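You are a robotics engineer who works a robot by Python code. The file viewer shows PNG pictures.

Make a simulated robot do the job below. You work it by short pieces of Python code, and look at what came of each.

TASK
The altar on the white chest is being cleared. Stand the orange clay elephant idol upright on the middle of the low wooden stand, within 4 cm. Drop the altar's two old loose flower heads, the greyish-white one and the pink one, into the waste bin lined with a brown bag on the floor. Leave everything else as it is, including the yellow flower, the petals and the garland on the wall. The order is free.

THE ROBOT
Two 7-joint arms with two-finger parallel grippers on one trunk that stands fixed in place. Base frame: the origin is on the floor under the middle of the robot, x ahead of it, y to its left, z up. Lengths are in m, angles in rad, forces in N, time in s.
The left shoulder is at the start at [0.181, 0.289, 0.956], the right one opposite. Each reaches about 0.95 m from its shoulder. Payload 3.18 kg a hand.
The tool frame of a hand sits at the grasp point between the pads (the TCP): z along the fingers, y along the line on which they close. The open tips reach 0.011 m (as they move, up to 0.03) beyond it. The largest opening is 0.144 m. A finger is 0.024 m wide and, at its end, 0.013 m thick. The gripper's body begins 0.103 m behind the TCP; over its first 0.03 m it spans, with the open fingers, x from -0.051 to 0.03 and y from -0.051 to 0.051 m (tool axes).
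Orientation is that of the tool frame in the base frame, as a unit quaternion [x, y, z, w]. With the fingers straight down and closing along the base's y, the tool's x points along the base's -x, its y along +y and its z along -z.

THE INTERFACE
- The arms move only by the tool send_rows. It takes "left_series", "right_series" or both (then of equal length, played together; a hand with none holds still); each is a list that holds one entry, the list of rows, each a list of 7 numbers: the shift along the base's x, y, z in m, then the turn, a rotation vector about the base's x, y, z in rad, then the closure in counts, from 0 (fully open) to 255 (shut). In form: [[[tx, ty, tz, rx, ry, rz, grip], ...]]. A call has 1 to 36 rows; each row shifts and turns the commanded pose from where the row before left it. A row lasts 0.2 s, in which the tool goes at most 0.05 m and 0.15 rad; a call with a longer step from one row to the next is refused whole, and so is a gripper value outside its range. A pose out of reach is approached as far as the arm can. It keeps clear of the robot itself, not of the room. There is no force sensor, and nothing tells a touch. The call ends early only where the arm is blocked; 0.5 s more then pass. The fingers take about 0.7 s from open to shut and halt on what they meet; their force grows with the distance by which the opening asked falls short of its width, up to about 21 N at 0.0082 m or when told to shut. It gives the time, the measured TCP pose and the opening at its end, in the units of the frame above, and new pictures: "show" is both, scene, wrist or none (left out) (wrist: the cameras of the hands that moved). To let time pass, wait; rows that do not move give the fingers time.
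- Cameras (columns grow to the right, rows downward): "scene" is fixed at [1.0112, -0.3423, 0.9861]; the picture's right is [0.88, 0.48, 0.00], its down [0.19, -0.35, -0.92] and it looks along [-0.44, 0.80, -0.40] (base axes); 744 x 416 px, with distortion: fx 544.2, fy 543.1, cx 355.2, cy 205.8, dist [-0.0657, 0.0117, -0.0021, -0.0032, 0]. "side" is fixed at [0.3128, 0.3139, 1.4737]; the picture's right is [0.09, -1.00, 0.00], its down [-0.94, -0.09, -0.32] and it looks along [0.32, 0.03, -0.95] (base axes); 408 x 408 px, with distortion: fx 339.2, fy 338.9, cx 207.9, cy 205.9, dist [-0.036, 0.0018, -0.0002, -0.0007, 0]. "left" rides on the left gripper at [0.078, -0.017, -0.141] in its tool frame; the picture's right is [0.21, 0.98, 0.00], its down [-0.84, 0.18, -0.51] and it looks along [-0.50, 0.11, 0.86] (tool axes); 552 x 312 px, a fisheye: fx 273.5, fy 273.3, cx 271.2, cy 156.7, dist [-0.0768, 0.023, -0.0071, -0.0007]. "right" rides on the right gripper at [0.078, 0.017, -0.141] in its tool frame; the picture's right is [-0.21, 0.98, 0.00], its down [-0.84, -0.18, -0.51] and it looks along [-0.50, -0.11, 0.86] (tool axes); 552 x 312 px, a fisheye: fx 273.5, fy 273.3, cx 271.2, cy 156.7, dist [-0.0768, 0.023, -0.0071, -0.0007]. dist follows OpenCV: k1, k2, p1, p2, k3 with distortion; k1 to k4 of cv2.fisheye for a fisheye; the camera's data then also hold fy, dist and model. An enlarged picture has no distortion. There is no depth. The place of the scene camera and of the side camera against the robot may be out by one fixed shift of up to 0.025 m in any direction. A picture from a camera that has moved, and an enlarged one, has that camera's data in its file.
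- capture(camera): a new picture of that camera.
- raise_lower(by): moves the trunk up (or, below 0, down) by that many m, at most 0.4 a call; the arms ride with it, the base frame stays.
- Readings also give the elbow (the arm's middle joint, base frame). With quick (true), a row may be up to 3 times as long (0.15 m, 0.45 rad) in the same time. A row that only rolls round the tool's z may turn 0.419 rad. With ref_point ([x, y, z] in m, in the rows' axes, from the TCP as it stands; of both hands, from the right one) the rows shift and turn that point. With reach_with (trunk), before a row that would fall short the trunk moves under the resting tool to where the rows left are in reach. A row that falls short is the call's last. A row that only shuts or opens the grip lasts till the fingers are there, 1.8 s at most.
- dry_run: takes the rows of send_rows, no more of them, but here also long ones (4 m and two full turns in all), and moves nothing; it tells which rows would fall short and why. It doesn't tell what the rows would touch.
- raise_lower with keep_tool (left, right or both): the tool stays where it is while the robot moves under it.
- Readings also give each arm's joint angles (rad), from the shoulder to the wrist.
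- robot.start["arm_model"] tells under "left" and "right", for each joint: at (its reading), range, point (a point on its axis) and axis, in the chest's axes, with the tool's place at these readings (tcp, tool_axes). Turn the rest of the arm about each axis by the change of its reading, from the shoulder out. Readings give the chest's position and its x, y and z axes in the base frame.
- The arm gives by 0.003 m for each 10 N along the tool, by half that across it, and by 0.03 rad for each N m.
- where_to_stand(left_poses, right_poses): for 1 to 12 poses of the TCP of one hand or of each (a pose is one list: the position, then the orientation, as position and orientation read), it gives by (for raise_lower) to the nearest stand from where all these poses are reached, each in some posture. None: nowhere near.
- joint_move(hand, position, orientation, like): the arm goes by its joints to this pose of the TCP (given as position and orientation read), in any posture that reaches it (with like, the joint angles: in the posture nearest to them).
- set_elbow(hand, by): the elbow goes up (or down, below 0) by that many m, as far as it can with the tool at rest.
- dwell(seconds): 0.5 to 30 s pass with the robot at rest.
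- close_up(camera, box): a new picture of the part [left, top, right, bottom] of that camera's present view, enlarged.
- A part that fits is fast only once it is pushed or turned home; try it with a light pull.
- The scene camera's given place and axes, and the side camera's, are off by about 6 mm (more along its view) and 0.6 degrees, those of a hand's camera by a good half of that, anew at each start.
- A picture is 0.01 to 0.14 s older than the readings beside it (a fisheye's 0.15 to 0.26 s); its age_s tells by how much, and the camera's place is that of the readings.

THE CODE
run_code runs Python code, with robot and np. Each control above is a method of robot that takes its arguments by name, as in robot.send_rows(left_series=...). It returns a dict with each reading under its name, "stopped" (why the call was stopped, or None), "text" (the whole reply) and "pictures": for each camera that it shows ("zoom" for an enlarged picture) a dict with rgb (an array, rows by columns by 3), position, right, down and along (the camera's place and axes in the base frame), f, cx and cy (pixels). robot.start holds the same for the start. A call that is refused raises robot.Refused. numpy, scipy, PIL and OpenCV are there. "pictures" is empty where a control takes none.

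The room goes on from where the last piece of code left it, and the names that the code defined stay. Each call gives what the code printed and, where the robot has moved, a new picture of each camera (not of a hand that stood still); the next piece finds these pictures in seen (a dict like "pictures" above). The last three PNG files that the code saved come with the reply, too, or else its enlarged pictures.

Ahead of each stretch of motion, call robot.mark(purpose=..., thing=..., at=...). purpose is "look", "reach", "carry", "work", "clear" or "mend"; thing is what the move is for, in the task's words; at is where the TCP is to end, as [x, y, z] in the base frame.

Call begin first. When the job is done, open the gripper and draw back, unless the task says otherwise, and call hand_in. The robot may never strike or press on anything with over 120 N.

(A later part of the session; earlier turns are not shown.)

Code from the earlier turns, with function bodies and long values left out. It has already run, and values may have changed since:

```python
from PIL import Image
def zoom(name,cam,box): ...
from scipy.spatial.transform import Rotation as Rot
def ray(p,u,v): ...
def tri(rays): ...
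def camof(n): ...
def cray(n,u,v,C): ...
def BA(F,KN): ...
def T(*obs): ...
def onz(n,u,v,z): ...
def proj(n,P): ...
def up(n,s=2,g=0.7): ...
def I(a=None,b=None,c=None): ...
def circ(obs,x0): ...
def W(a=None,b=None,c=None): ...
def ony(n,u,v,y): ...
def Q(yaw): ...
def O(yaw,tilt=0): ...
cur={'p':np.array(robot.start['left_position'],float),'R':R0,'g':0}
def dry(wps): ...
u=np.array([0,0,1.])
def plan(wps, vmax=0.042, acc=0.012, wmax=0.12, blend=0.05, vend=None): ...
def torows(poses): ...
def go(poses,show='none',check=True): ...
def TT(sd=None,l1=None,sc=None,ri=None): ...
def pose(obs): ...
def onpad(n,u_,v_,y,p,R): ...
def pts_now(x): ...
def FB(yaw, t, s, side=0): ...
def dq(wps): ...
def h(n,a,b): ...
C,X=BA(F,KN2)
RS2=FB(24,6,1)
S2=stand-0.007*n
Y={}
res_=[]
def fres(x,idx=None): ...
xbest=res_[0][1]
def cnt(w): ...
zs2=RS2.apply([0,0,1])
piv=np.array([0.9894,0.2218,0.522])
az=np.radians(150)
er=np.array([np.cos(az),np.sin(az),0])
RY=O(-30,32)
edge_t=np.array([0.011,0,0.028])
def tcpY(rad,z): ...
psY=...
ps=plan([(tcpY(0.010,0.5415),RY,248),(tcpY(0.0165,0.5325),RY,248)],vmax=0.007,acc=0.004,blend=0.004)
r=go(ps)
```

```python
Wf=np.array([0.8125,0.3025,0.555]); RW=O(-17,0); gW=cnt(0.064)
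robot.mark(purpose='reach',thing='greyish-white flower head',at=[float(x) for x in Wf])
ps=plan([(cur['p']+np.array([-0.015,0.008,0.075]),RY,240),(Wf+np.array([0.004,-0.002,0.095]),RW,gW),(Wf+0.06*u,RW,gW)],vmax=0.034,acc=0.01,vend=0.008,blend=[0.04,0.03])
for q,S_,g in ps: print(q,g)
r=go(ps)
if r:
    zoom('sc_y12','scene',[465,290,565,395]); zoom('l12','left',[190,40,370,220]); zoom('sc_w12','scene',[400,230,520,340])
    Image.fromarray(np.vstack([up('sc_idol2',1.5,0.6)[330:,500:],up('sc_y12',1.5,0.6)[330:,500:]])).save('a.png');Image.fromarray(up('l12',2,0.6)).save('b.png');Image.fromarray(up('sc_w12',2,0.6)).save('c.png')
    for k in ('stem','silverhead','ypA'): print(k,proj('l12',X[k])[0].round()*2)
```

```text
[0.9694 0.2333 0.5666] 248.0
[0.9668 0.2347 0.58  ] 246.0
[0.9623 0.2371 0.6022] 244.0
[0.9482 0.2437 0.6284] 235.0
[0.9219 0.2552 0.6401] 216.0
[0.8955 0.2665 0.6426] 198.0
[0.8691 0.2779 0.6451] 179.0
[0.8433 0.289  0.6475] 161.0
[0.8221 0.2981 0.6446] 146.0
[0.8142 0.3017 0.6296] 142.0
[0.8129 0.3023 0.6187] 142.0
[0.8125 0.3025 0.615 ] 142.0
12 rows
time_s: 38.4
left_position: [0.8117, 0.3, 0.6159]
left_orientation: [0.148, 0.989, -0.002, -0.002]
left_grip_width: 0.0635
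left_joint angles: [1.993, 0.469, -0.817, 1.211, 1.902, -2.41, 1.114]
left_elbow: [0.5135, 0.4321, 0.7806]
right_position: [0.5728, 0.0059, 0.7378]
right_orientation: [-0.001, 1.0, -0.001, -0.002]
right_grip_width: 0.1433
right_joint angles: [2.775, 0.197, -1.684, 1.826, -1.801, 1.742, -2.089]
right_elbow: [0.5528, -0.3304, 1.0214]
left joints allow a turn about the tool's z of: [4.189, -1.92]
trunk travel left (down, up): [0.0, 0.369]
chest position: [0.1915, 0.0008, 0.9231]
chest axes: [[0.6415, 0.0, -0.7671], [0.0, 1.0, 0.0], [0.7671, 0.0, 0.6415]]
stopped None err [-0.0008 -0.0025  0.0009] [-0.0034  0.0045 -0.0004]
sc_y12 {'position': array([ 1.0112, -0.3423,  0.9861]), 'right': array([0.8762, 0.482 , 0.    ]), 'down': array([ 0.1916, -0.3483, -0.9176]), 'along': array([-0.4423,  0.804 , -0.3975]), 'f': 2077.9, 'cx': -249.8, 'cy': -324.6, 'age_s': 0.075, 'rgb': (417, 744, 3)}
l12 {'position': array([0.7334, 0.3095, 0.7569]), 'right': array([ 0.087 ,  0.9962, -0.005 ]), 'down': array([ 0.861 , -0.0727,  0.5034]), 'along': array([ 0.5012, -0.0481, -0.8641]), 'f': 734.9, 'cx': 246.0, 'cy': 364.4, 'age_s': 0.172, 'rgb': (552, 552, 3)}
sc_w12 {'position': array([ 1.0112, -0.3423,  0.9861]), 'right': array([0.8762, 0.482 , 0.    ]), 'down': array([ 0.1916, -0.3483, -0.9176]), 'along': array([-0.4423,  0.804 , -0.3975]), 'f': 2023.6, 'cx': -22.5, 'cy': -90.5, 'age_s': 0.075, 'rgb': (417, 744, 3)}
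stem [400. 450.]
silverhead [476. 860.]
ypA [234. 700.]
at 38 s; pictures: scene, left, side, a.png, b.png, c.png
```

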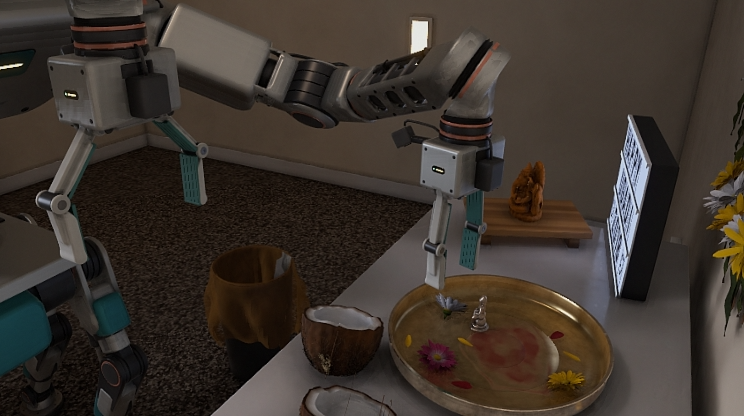

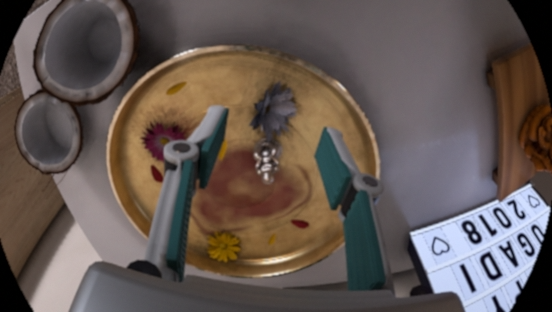

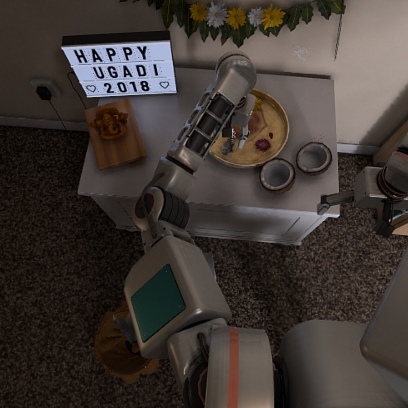

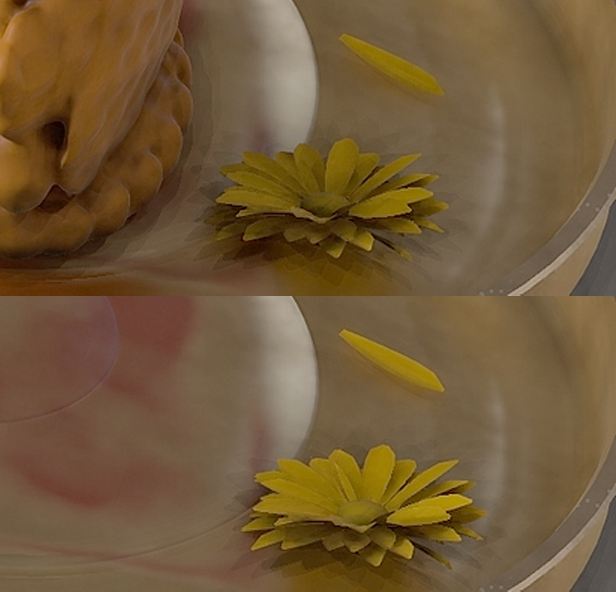

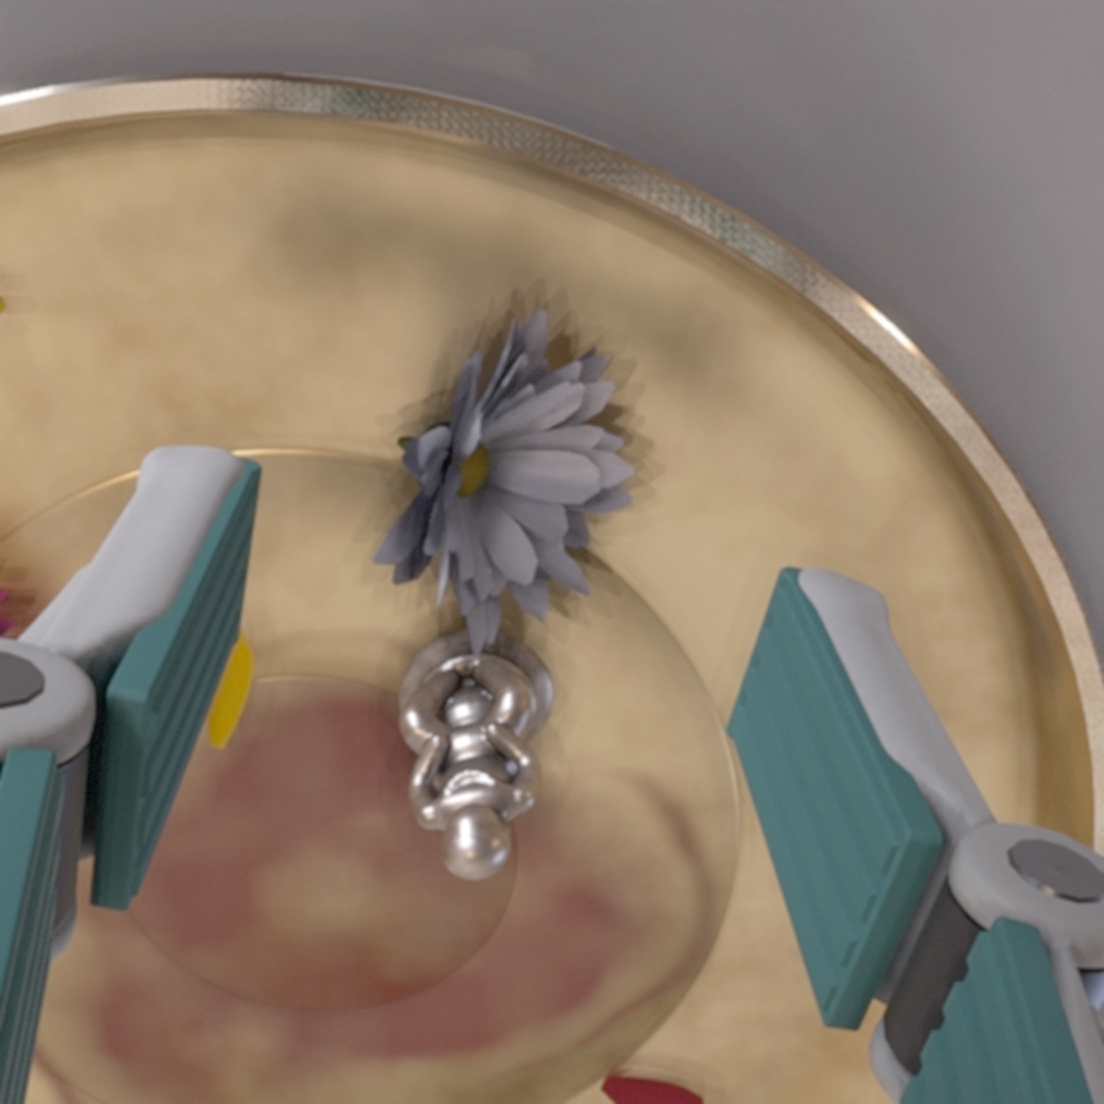

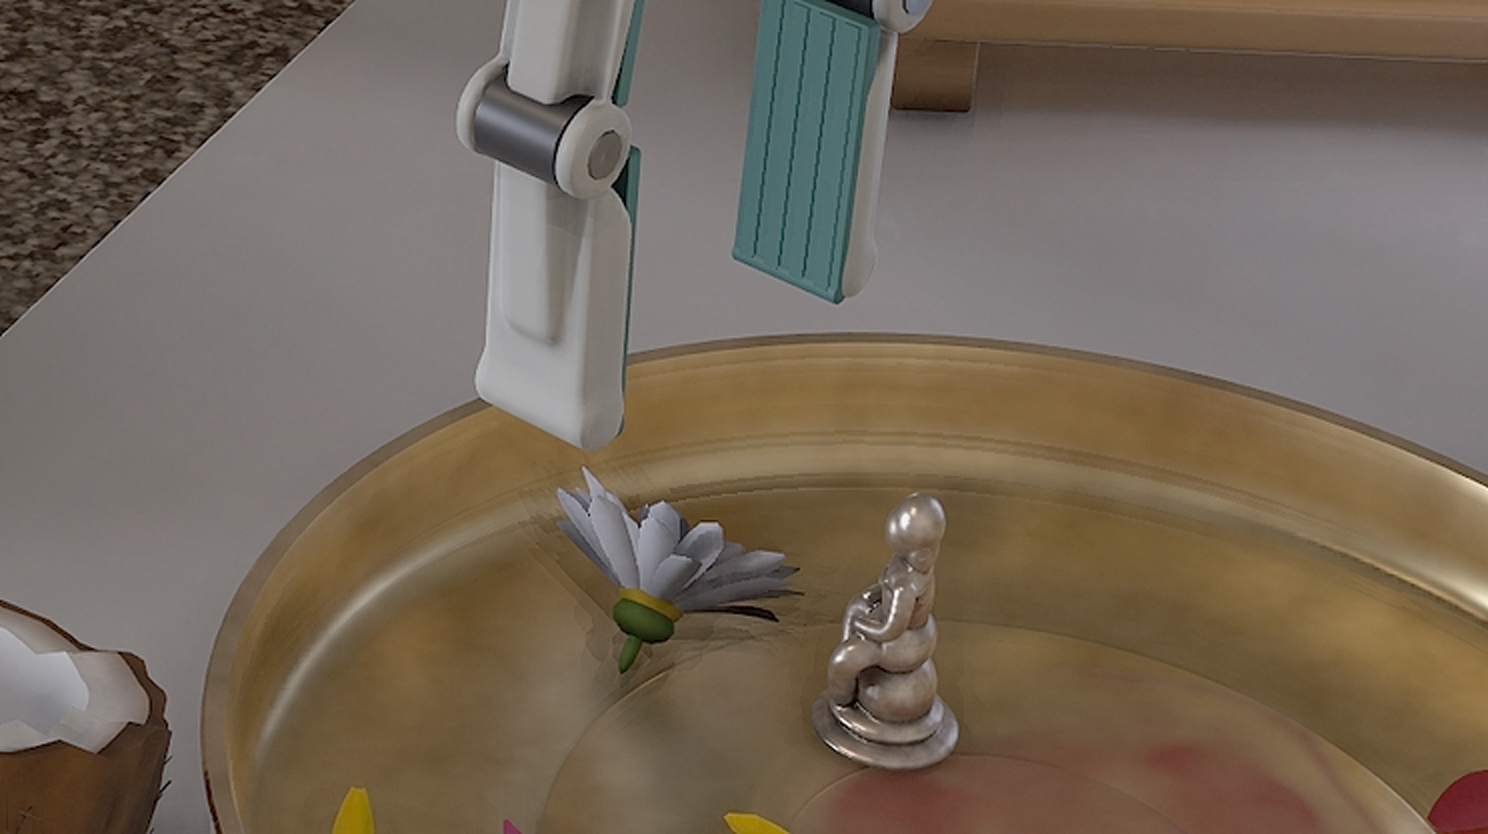

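```python
Wg=np.array([0.8130,0.3038,0.5552])
ps=plan([(Wg,RW,gW)],vmax=0.016,acc=0.008,vend=0.004)
ps+=[(Wg,RW,gW),(Wg,RW,gW+22),(Wg,RW,gW+44),(Wg,RW,255)]
r=go(ps)
zoom('l13','left',[190,40,370,220]); zoom('sc_w13','scene',[400,240,520,340])
Image.fromarray(up('l13',2,0.6)).save('b.png');Image.fromarray(up('sc_w13',2,0.6)).save('c.png')
```

```text
11 rows
time_s: 41.0
left_position: [0.8124, 0.3032, 0.5566]
left_orientation: [0.149, 0.989, -0.002, -0.002]
left_grip_width: 0.0387
left_joint angles: [1.897, 0.445, -0.785, 1.169, 1.719, -2.262, 0.965]
left_elbow: [0.5037, 0.4264, 0.7499]
right_position: [0.5728, 0.0059, 0.7378]
right_orientation: [-0.001, 1.0, -0.001, -0.002]
right_grip_width: 0.1433
right_joint angles: [2.775, 0.197, -1.684, 1.826, -1.801, 1.742, -2.089]
right_elbow: [0.5528, -0.3304, 1.0214]
left joints allow a turn about the tool's z of: [3.84, -2.094]
trunk travel left (down, up): [0.0, 0.369]
chest position: [0.1915, 0.0008, 0.9231]
chest axes: [[0.6414, 0.0, -0.7672], [0.0, 1.0, 0.0], [0.7672, 0.0, 0.6414]]
stopped None err [-0.0006 -0.0006  0.0014] [-0.0034  0.0045 -0.0024]
l13 {'position': array([0.7329, 0.3108, 0.6973]), 'right': array([ 0.0877,  0.9961, -0.0046]), 'down': array([ 0.8606, -0.0734,  0.5041]), 'along': array([ 0.5018, -0.0481, -0.8637]), 'f': 734.9, 'cx': 246.0, 'cy': 364.4, 'age_s': 0.177, 'rgb': (552, 552, 3)}
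sc_w13 {'position': array([ 1.0112, -0.3423,  0.9861]), 'right': array([0.8762, 0.482 , 0.    ]), 'down': array([ 0.1916, -0.3483, -0.9176]), 'along': array([-0.4423,  0.804 , -0.3975]), 'f': 2222.3, 'cx': -61.3, 'cy': -140.2, 'age_s': 0.113, 'rgb': (417, 744, 3)}
at 41 s; pictures: scene, left, side, sc_w13.png, b.png, c.png
```

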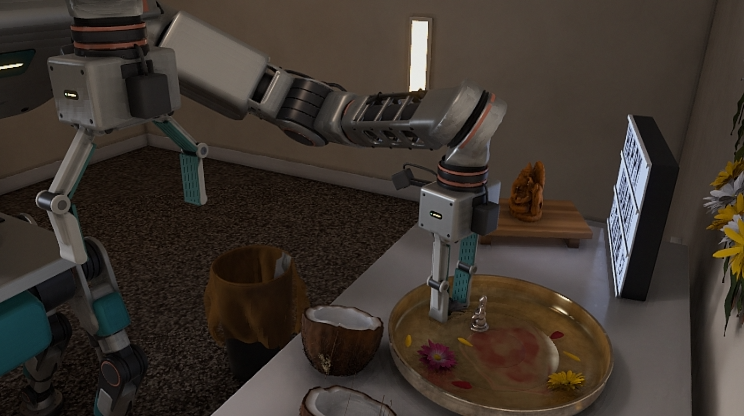

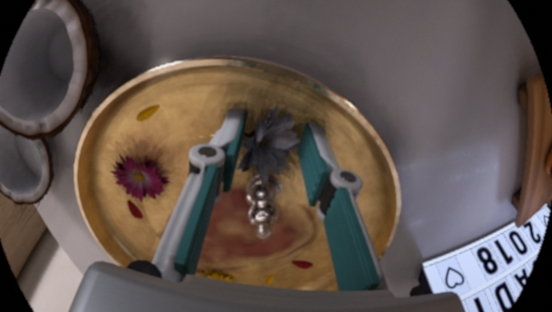

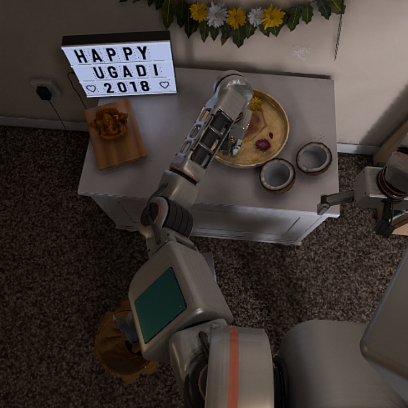

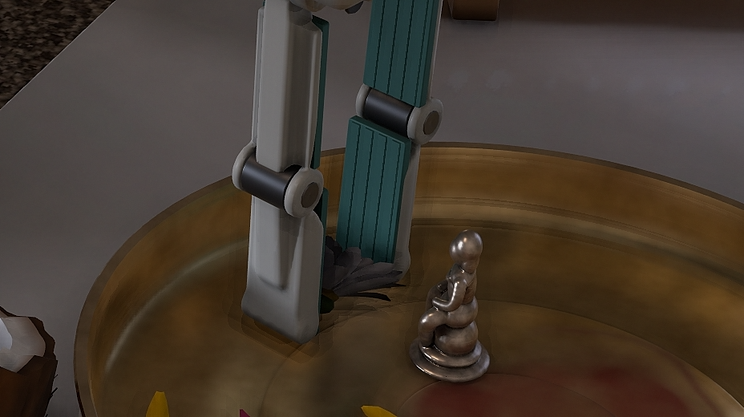

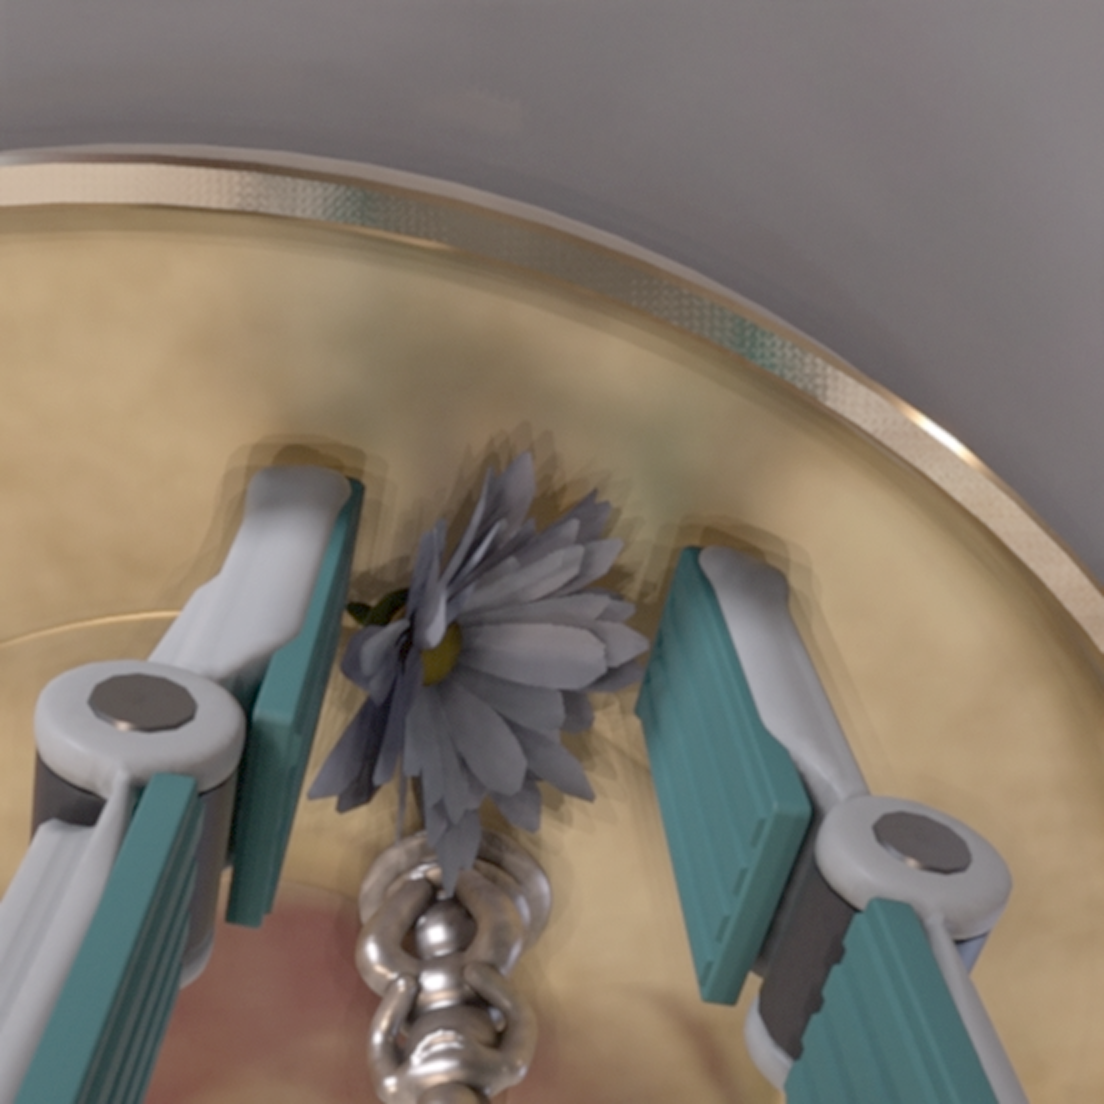

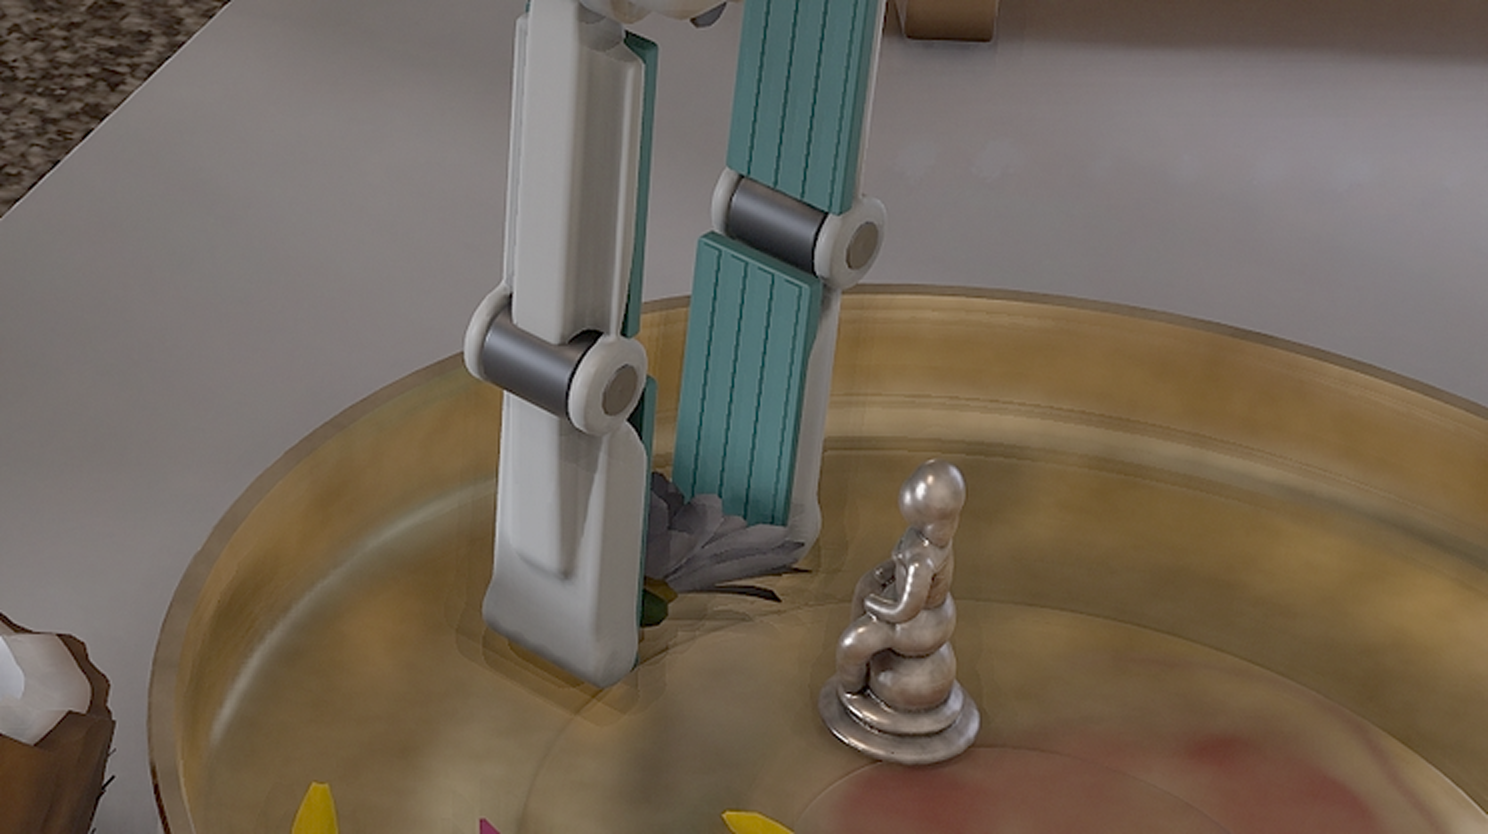

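```python
B=np.array([0.215,0.568,0.345])
robot.mark(purpose='carry',thing='greyish-white flower head',at=[float(x) for x in B])
r=go(plan([(Wg+np.array([-0.008,0.002,0.06]),RW,255)],vmax=0.025,acc=0.01))
zoom('l14','left',[190,40,370,220]); zoom('sc_w14','scene',[400,220,520,340]); zoom('sd_bin2','side',[80,280,190,390])
Image.fromarray(up('l14',2,0.6)).save('a.png');Image.fromarray(up('sc_w14',2,0.6)).save('b.png');Image.fromarray(up('sd_bin',2.5,0.5)).save('c.png')
print('bin',circ([('sd_bin',60,235),('sd_bin',170,113),('sd_bin',287,225),('sd_bin',170,350),('sd_bin',90,158),('sd_bin',255,305),
 ('sc_bin',256,113),('sc_bin',355,60),('sc_bin',454,100),('sc_bin',340,158),('sc_bin',285,77),('sc_bin',420,141)],[0.3,0.58,0.3,0.11]))
print('paper',T(('sd_bin',127,127),('sc_bin',428,76)),T(('sd_bin',190,114),('sc_bin',450,89)))
```

```text
5 rows
time_s: 42.4
left_position: [0.8056, 0.3039, 0.6156]
left_orientation: [0.149, 0.989, -0.002, -0.002]
left_grip_width: 0.0387
left_joint angles: [1.99, 0.501, -0.834, 1.253, 1.93, -2.407, 1.131]
left_elbow: [0.5055, 0.4457, 0.7817]
right_position: [0.5728, 0.0058, 0.7378]
right_orientation: [-0.001, 1.0, -0.001, -0.002]
right_grip_width: 0.1433
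right_joint angles: [2.775, 0.197, -1.684, 1.824, -1.801, 1.742, -2.089]
right_elbow: [0.5528, -0.3304, 1.0214]
left joints allow a turn about the tool's z of: [4.189, -1.92]
trunk travel left (down, up): [0.0, 0.369]
chest position: [0.1914, 0.0007, 0.9232]
chest axes: [[0.6416, 0.0001, -0.7671], [0.0, 1.0, 0.0001], [0.7671, -0.0001, 0.6416]]
stopped None err [ 0.0006 -0.0019  0.0004] [-0.0034  0.0045 -0.0024]
l14 {'position': array([0.7262, 0.3123, 0.7582]), 'right': array([ 0.0882,  0.9961, -0.0038]), 'down': array([ 0.8607, -0.0743,  0.5038]), 'along': array([ 0.5015, -0.0477, -0.8638]), 'f': 734.9, 'cx': 246.0, 'cy': 364.4, 'age_s': 0.17, 'rgb': (552, 552, 3)}
sc_w14 {'position': array([ 1.0112, -0.3423,  0.9861]), 'right': array([0.8762, 0.482 , 0.    ]), 'down': array([ 0.1916, -0.3483, -0.9176]), 'along': array([-0.4423,  0.804 , -0.3975]), 'f': 1857.6, 'cx': 9.8, 'cy': -48.8, 'age_s': 0.106, 'rgb': (417, 744, 3)}
sd_bin2 {'position': array([0.3128, 0.3139, 1.4737]), 'right': array([ 0.0921, -0.9957,  0.    ]), 'down': array([-0.9432, -0.0873, -0.3205]), 'along': array([ 0.3192,  0.0295, -0.9472]), 'f': 1225.8, 'cx': 470.9, 'cy': -268.6, 'age_s': 0.108, 'rgb': (408, 408, 3)}
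bin (array([0.2196, 0.5684, 0.3052, 0.0995]), array([-0.0002, -0.0032, -0.0002, -0.0022, -0.0018, -0.0022, -0.0008,
        0.0007,  0.0011,  0.0015,  0.0042,  0.0031]))
paper (array([0.2931, 0.6092, 0.3418]), array([0.0078, 0.0078])) (array([0.324 , 0.5694, 0.3488]), array([0.013, 0.013]))
at 42 s; pictures: scene, left, side, a.png, b.png, c.png
```

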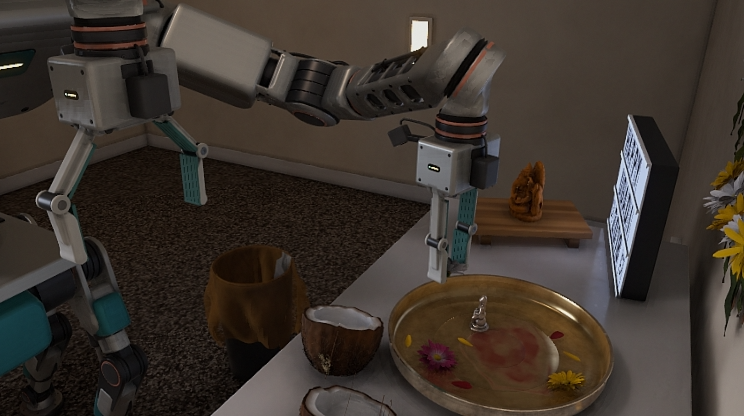

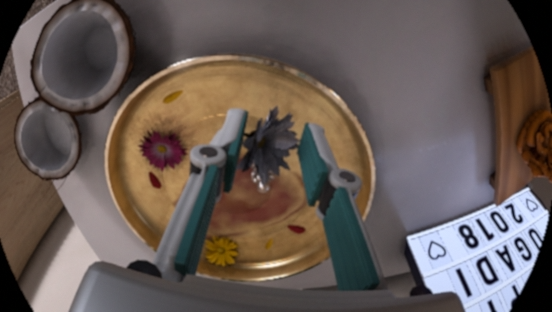

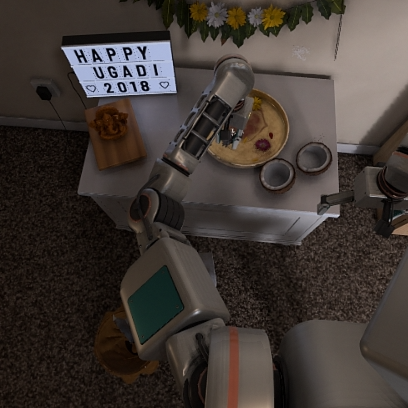

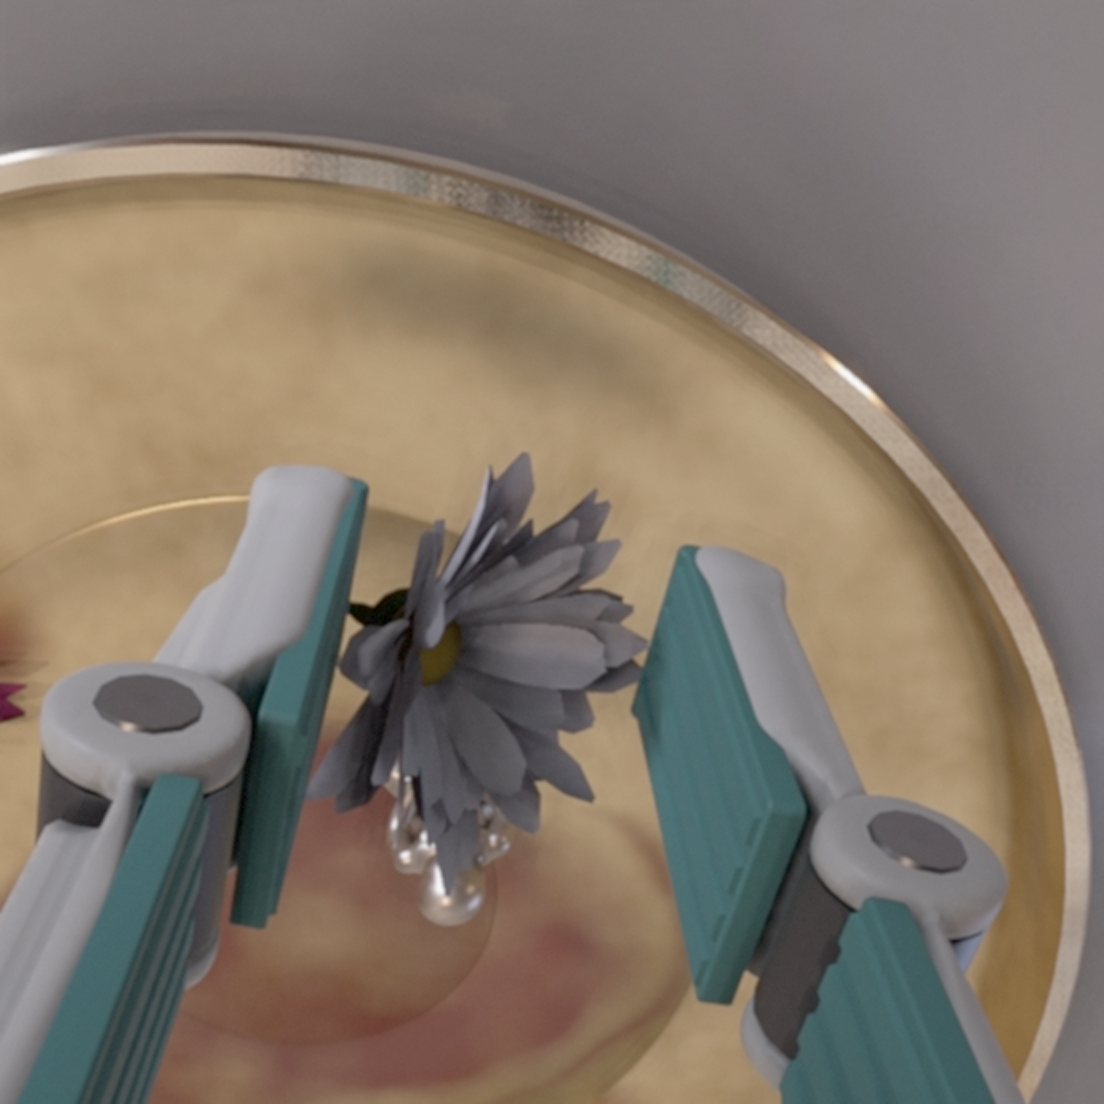

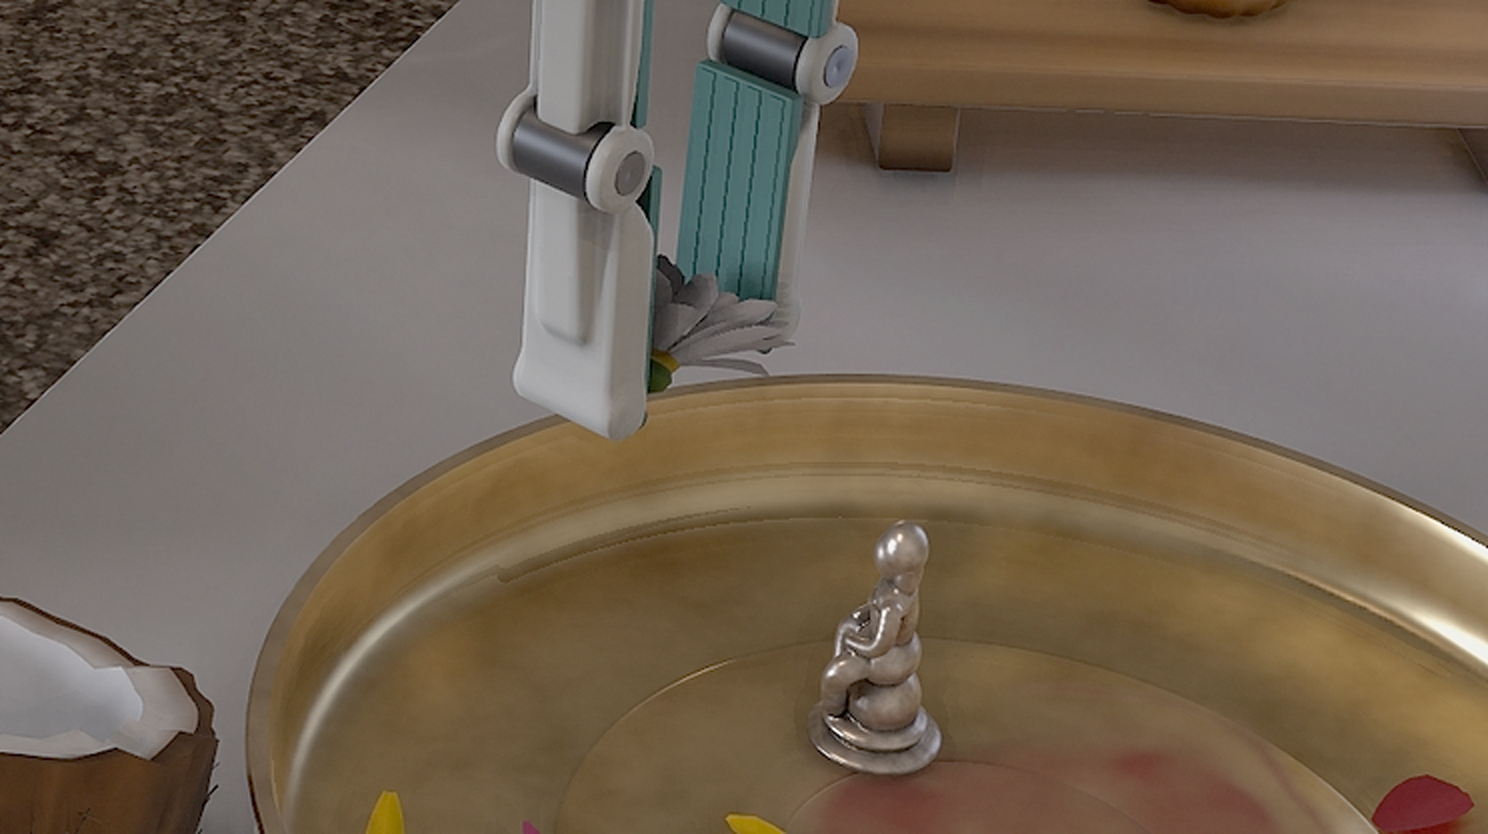

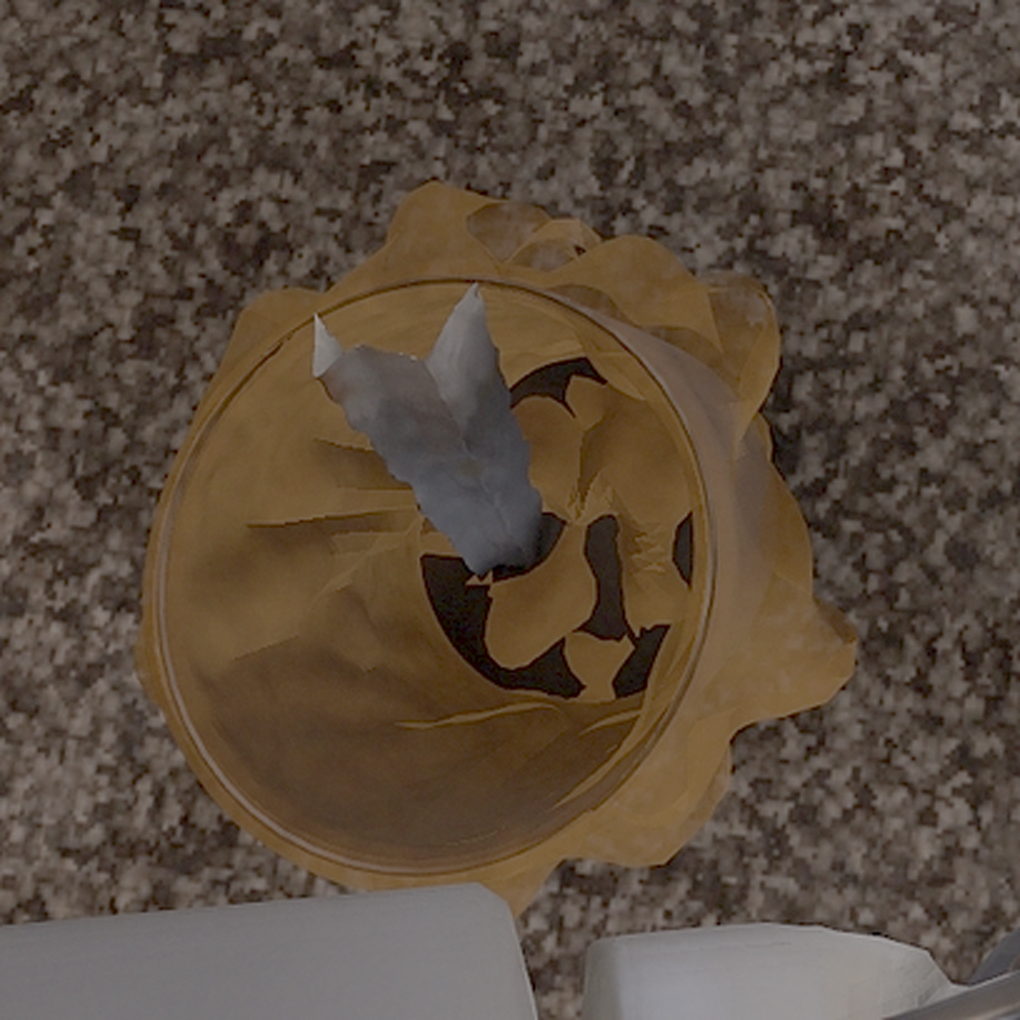

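```python
B=np.array([0.209,0.563,0.345]); RB=O(30,0)
ps=plan([(np.array([0.58,0.42,0.61]),O(0,0),255),(np.array([0.215,0.561,0.46]),RB,255),(B,RB,255)],vmax=0.045,acc=0.011,vend=0.008,blend=[0.12,0.08])
for q,S_,g in ps[::2]: print(q,g)
r=go(ps)
if r:
    zoom('l15','left',[120,10,430,280]); zoom('sc_b15','scene',[170,170,350,340])
    Image.fromarray(up('l15',2,0.55)).save('a.png');Image.fromarray(up('sc_b15',2,0.5)).save('b.png')
```

```text
[0.8    0.3083 0.6151] 255.0
[0.7608 0.3282 0.6142] 255.0
[0.6866 0.3659 0.6125] 255.0
[0.6062 0.4049 0.6048] 255.0
[0.526  0.4401 0.5854] 255.0
[0.4473 0.4712 0.5555] 255.0
[0.3691 0.5015 0.5233] 255.0
[0.291  0.5317 0.4912] 255.0
[0.2241 0.5574 0.4424] 255.0
[0.2109 0.5624 0.3811] 255.0
[0.2092 0.5629 0.3491] 255.0
22 rows
time_s: 47.4
left_position: [0.2075, 0.563, 0.3469]
left_orientation: [-0.26, 0.966, -0.002, -0.003]
left_grip_width: 0.0387
left_joint angles: [1.59, 1.728, -2.192, 2.058, 0.401, -0.438, 1.845]
left_elbow: [0.1706, 0.6516, 0.9192]
right_position: [0.573, 0.0058, 0.7375]
right_orientation: [-0.001, 1.0, -0.001, -0.002]
right_grip_width: 0.1433
right_joint angles: [2.772, 0.197, -1.688, 1.824, -1.801, 1.74, -2.089]
right_elbow: [0.5481, -0.328, 1.0219]
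left joints allow a turn about the tool's z of: [6.283, -1.396]
trunk travel left (down, up): [0.0, 0.369]
chest position: [0.1909, -0.0, 0.9222]
chest axes: [[0.6433, 0.0, -0.7656], [0.0, 1.0, 0.0], [0.7656, 0.0, 0.6433]]
stopped None err [-0.0015  0.      0.0019] [-0.0054  0.0048  0.0022]
l15 {'position': array([0.1506, 0.5094, 0.4881]), 'right': array([-0.6724,  0.7402, -0.0018]), 'down': array([0.6396, 0.5823, 0.5018]), 'along': array([ 0.3725,  0.3363, -0.8651]), 'f': 357.6, 'cx': 266.2, 'cy': 302.6, 'age_s': 0.18, 'rgb': (552, 552, 3)}
sc_b15 {'position': array([ 1.0112, -0.3423,  0.9861]), 'right': array([0.8762, 0.482 , 0.    ]), 'down': array([ 0.1916, -0.3483, -0.9176]), 'along': array([-0.4423,  0.804 , -0.3975]), 'f': 1319.2, 'cx': 604.6, 'cy': 87.0, 'age_s': 0.083, 'rgb': (417, 744, 3)}
at 47 s; pictures: scene, left, side, sc_b15.png, a.png, b.png
```

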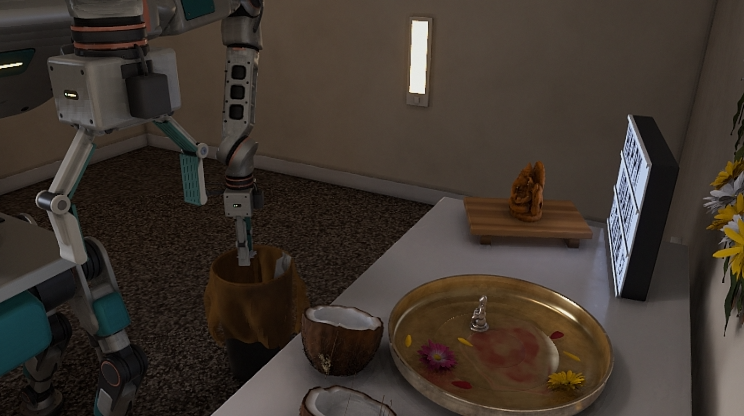

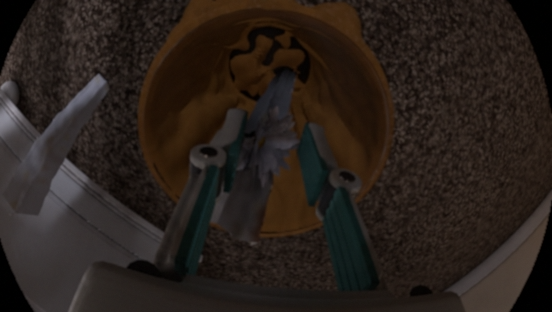

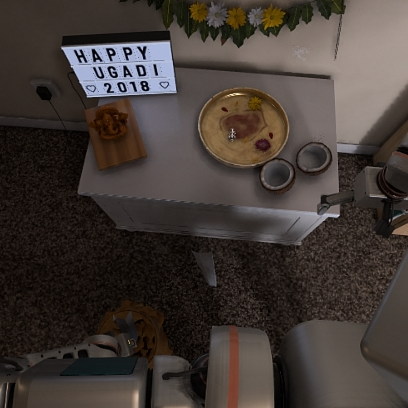

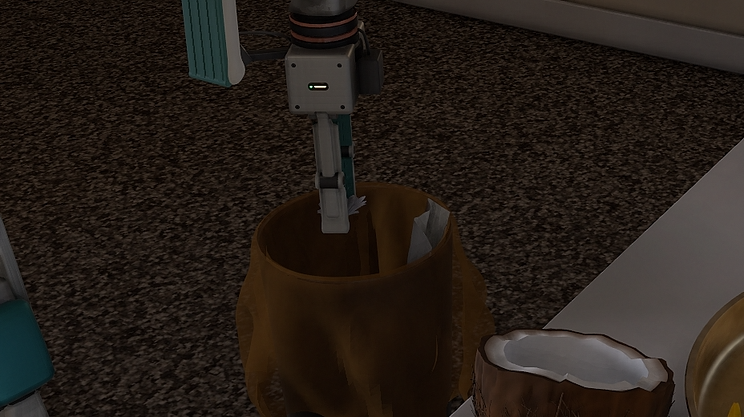

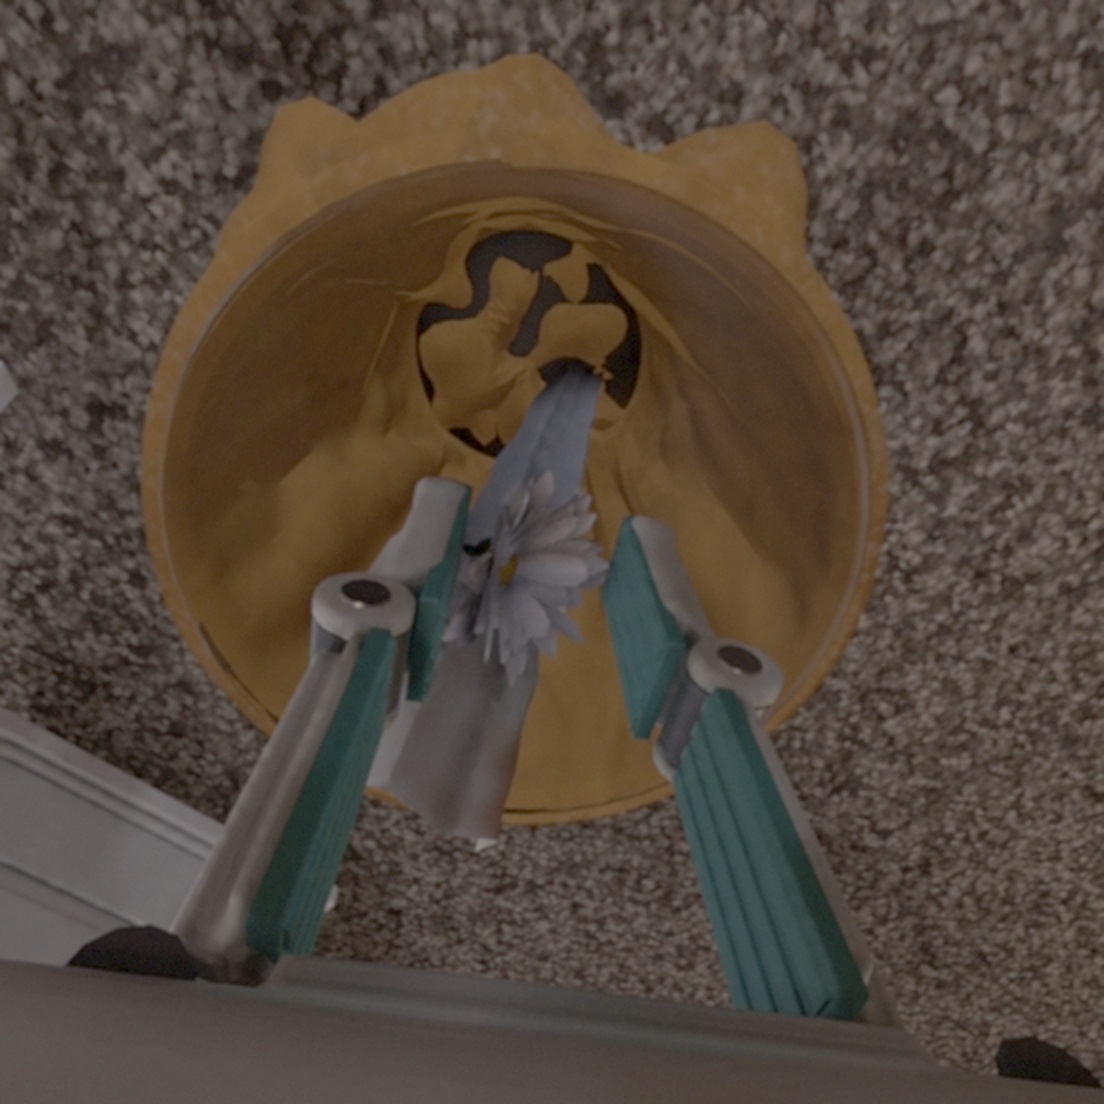

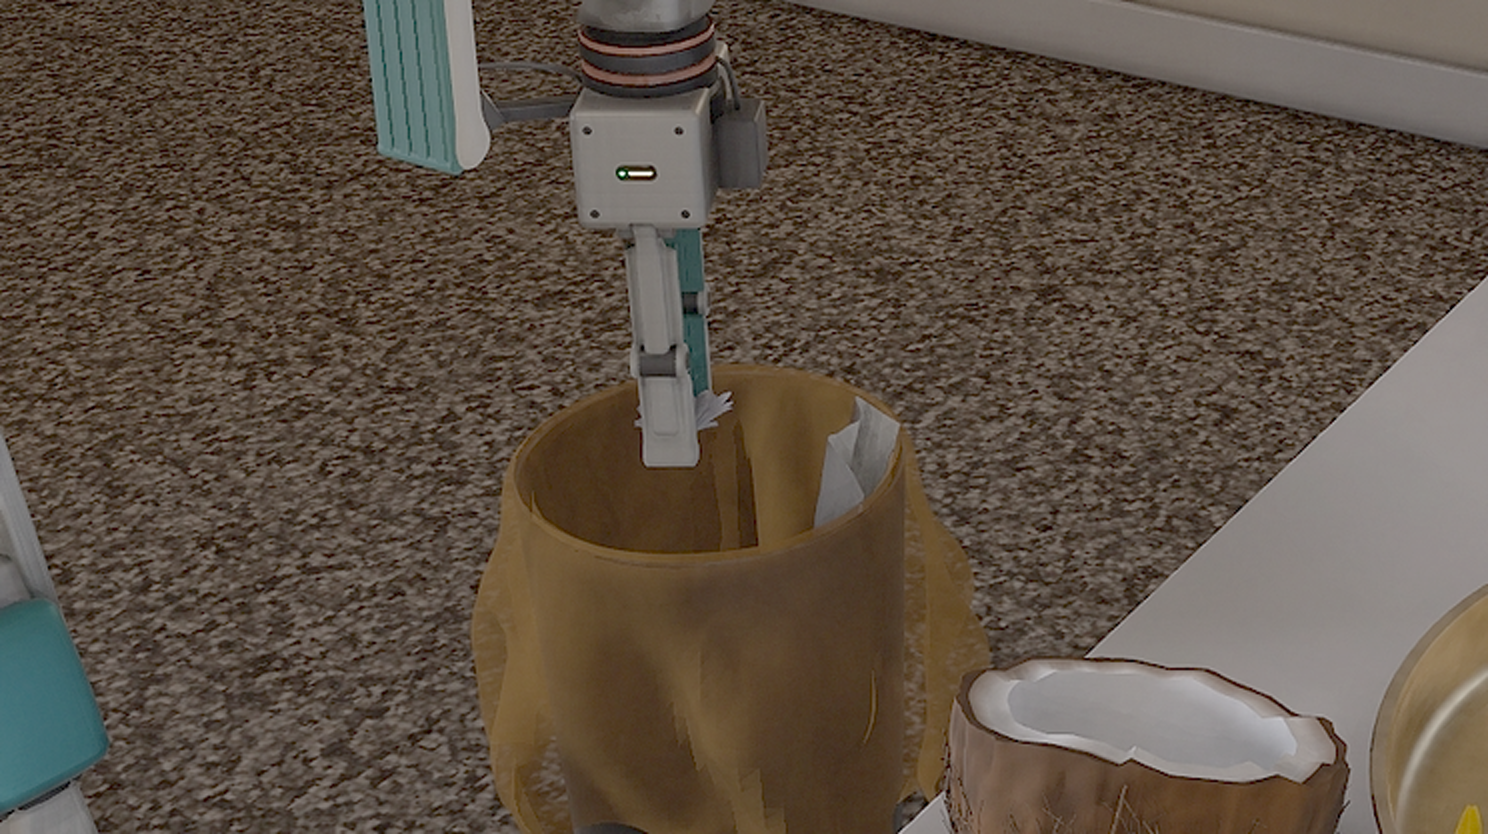

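```python
gP=cnt(0.076)
robot.mark(purpose='clear',thing='greyish-white flower head',at=[float(x) for x in B])
r=go([(B,RB,gP),(B,RB,gP),(B,RB,gP)])
zoom('l16','left',[200,10,340,150]); Image.fromarray(up('l16',2,0.5)).save('a.png')
def Pk(sd=None,sc=None,rp=None):
    o=[]
    if sd:o.append(('sd_p',sd[0]/2.5,sd[1]/2.5))
    if sc:o.append(('sc_p',sc[0]/2,sc[1]/2))
    if rp:o.append(('r_p',rp[0]/1.6,rp[1]/1.6))
    a,e=T(*o); print(a,e.max()); return a
PP=np.array([Pk((262,612),(530,137),(563,310)),Pk((545,702),(360,315),(380,303)),Pk((750,530),(720,655),(222,432)),Pk((196,450),(670,193),(585,348)),
 Pk((683,642),(385,448),(283,365)),Pk((732,575),(522,598),(245,408)),Pk((548,265),(940,470),(375,553)),Pk((428,270),(910,330),(425,522)),Pk((283,340),(785,240),(535,470)),Pk((692,410),(875,655)),Pk((460,672),(415,242),(472,315)),Pk((665,355),(860,550),(300,520))])
for yaw in (30,40,49,60):
    d=np.array([-np.sin(np.radians(yaw)),np.cos(np.radians(yaw))]); e=np.array([d[1],-d[0]])
    a=PP[:,:2]@d; b=PP[:,:2]@e; c=(a.max()+a.min())/2*d+(b.max()+b.min())/2*e
    print(yaw,'width',a.max()-a.min(),'centre',c,'contacts',PP[a.argmax()],PP[a.argmin()],(b[[a.argmax(),a.argmin()]]-c@e))
    print('   finger corners from plate centre',[round(float(np.linalg.norm(c+s*0.051*d+t*0.012*e-[0.8925,0.2595])),3) for s in (1,-1) for t in (1,-1)],c+0.0445*d,c-0.0445*d)
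```

```text
3 rows
time_s: 48.6
left_position: [0.2074, 0.5629, 0.3469]
left_orientation: [-0.26, 0.966, -0.002, -0.003]
left_grip_width: 0.0756
left_joint angles: [1.59, 1.728, -2.192, 2.058, 0.403, -0.438, 1.845]
left_elbow: [0.1706, 0.6516, 0.9192]
right_position: [0.5728, 0.0059, 0.7378]
right_orientation: [-0.001, 1.0, -0.001, -0.002]
right_grip_width: 0.1433
right_joint angles: [2.772, 0.197, -1.686, 1.824, -1.801, 1.74, -2.089]
right_elbow: [0.5481, -0.328, 1.0219]
left joints allow a turn about the tool's z of: [6.283, -1.396]
trunk travel left (down, up): [0.0, 0.369]
chest position: [0.1908, -0.0, 0.9223]
chest axes: [[0.6434, 0.0, -0.7655], [0.0, 1.0, 0.0], [0.7655, 0.0, 0.6434]]
stopped None err [-0.0016 -0.0001  0.0019] [-0.0054  0.0048  0.0022]
l16 {'position': array([0.1505, 0.5094, 0.4881]), 'right': array([-0.6723,  0.7403, -0.0019]), 'down': array([0.6397, 0.5823, 0.5018]), 'along': array([ 0.3726,  0.3361, -0.865 ]), 'f': 908.5, 'cx': 280.7, 'cy': 574.1, 'age_s': 0.175, 'rgb': (552, 552, 3)}
[0.8183 0.2127 0.5387] 0.0013
[0.813  0.1861 0.5366] 0.0005
[0.8458 0.1688 0.5237] 0.007
[0.8321 0.2186 0.5349] 0.0057
[0.8214 0.1726 0.5359] 0.0009
[0.8343 0.1686 0.5288] 0.0021
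[0.8618 0.1881 0.5369] 0.0021
[0.8563 0.1978 0.5401] 0.0045
[0.8452 0.2102 0.5406] 0.004
[0.8582 0.174  0.5256] 0.0059
[0.8142 0.1957 0.5397] 0.0025
[0.8566 0.1775 0.5335] 0.0044
30 width 0.05346518312645776 centre [0.8349 0.1914] contacts [0.8183 0.2127 0.5387] [0.8582 0.174  0.5256] [-0.0038  0.0114]
   finger corners from plate centre [0.075, 0.098, 0.108, 0.126] [0.8127 0.23  ] [0.8572 0.1529]
40 width 0.05529314557519732 centre [0.8346 0.1903] contacts [0.8183 0.2127 0.5387] [0.8582 0.174  0.5256] [0.0019 0.0076]
   finger corners from plate centre [0.085, 0.107, 0.102, 0.121] [0.806  0.2244] [0.8632 0.1562]
49 width 0.05550239667282114 centre [0.8352 0.1898] contacts [0.8183 0.2127 0.5387] [0.8582 0.174  0.5256] [0.0062 0.0032]
   finger corners from plate centre [0.092, 0.113, 0.095, 0.115] [0.8016 0.219 ] [0.8687 0.1606]
60 width 0.05390441361099907 centre [0.8363 0.1901] contacts [0.8183 0.2127 0.5387] [0.8582 0.174  0.5256] [ 0.0106 -0.003 ]
   finger corners from plate centre [0.1, 0.119, 0.085, 0.107] [0.7978 0.2123] [0.8749 0.1678]
at 49 s; pictures: scene, left, side, l16.png, a.png
```

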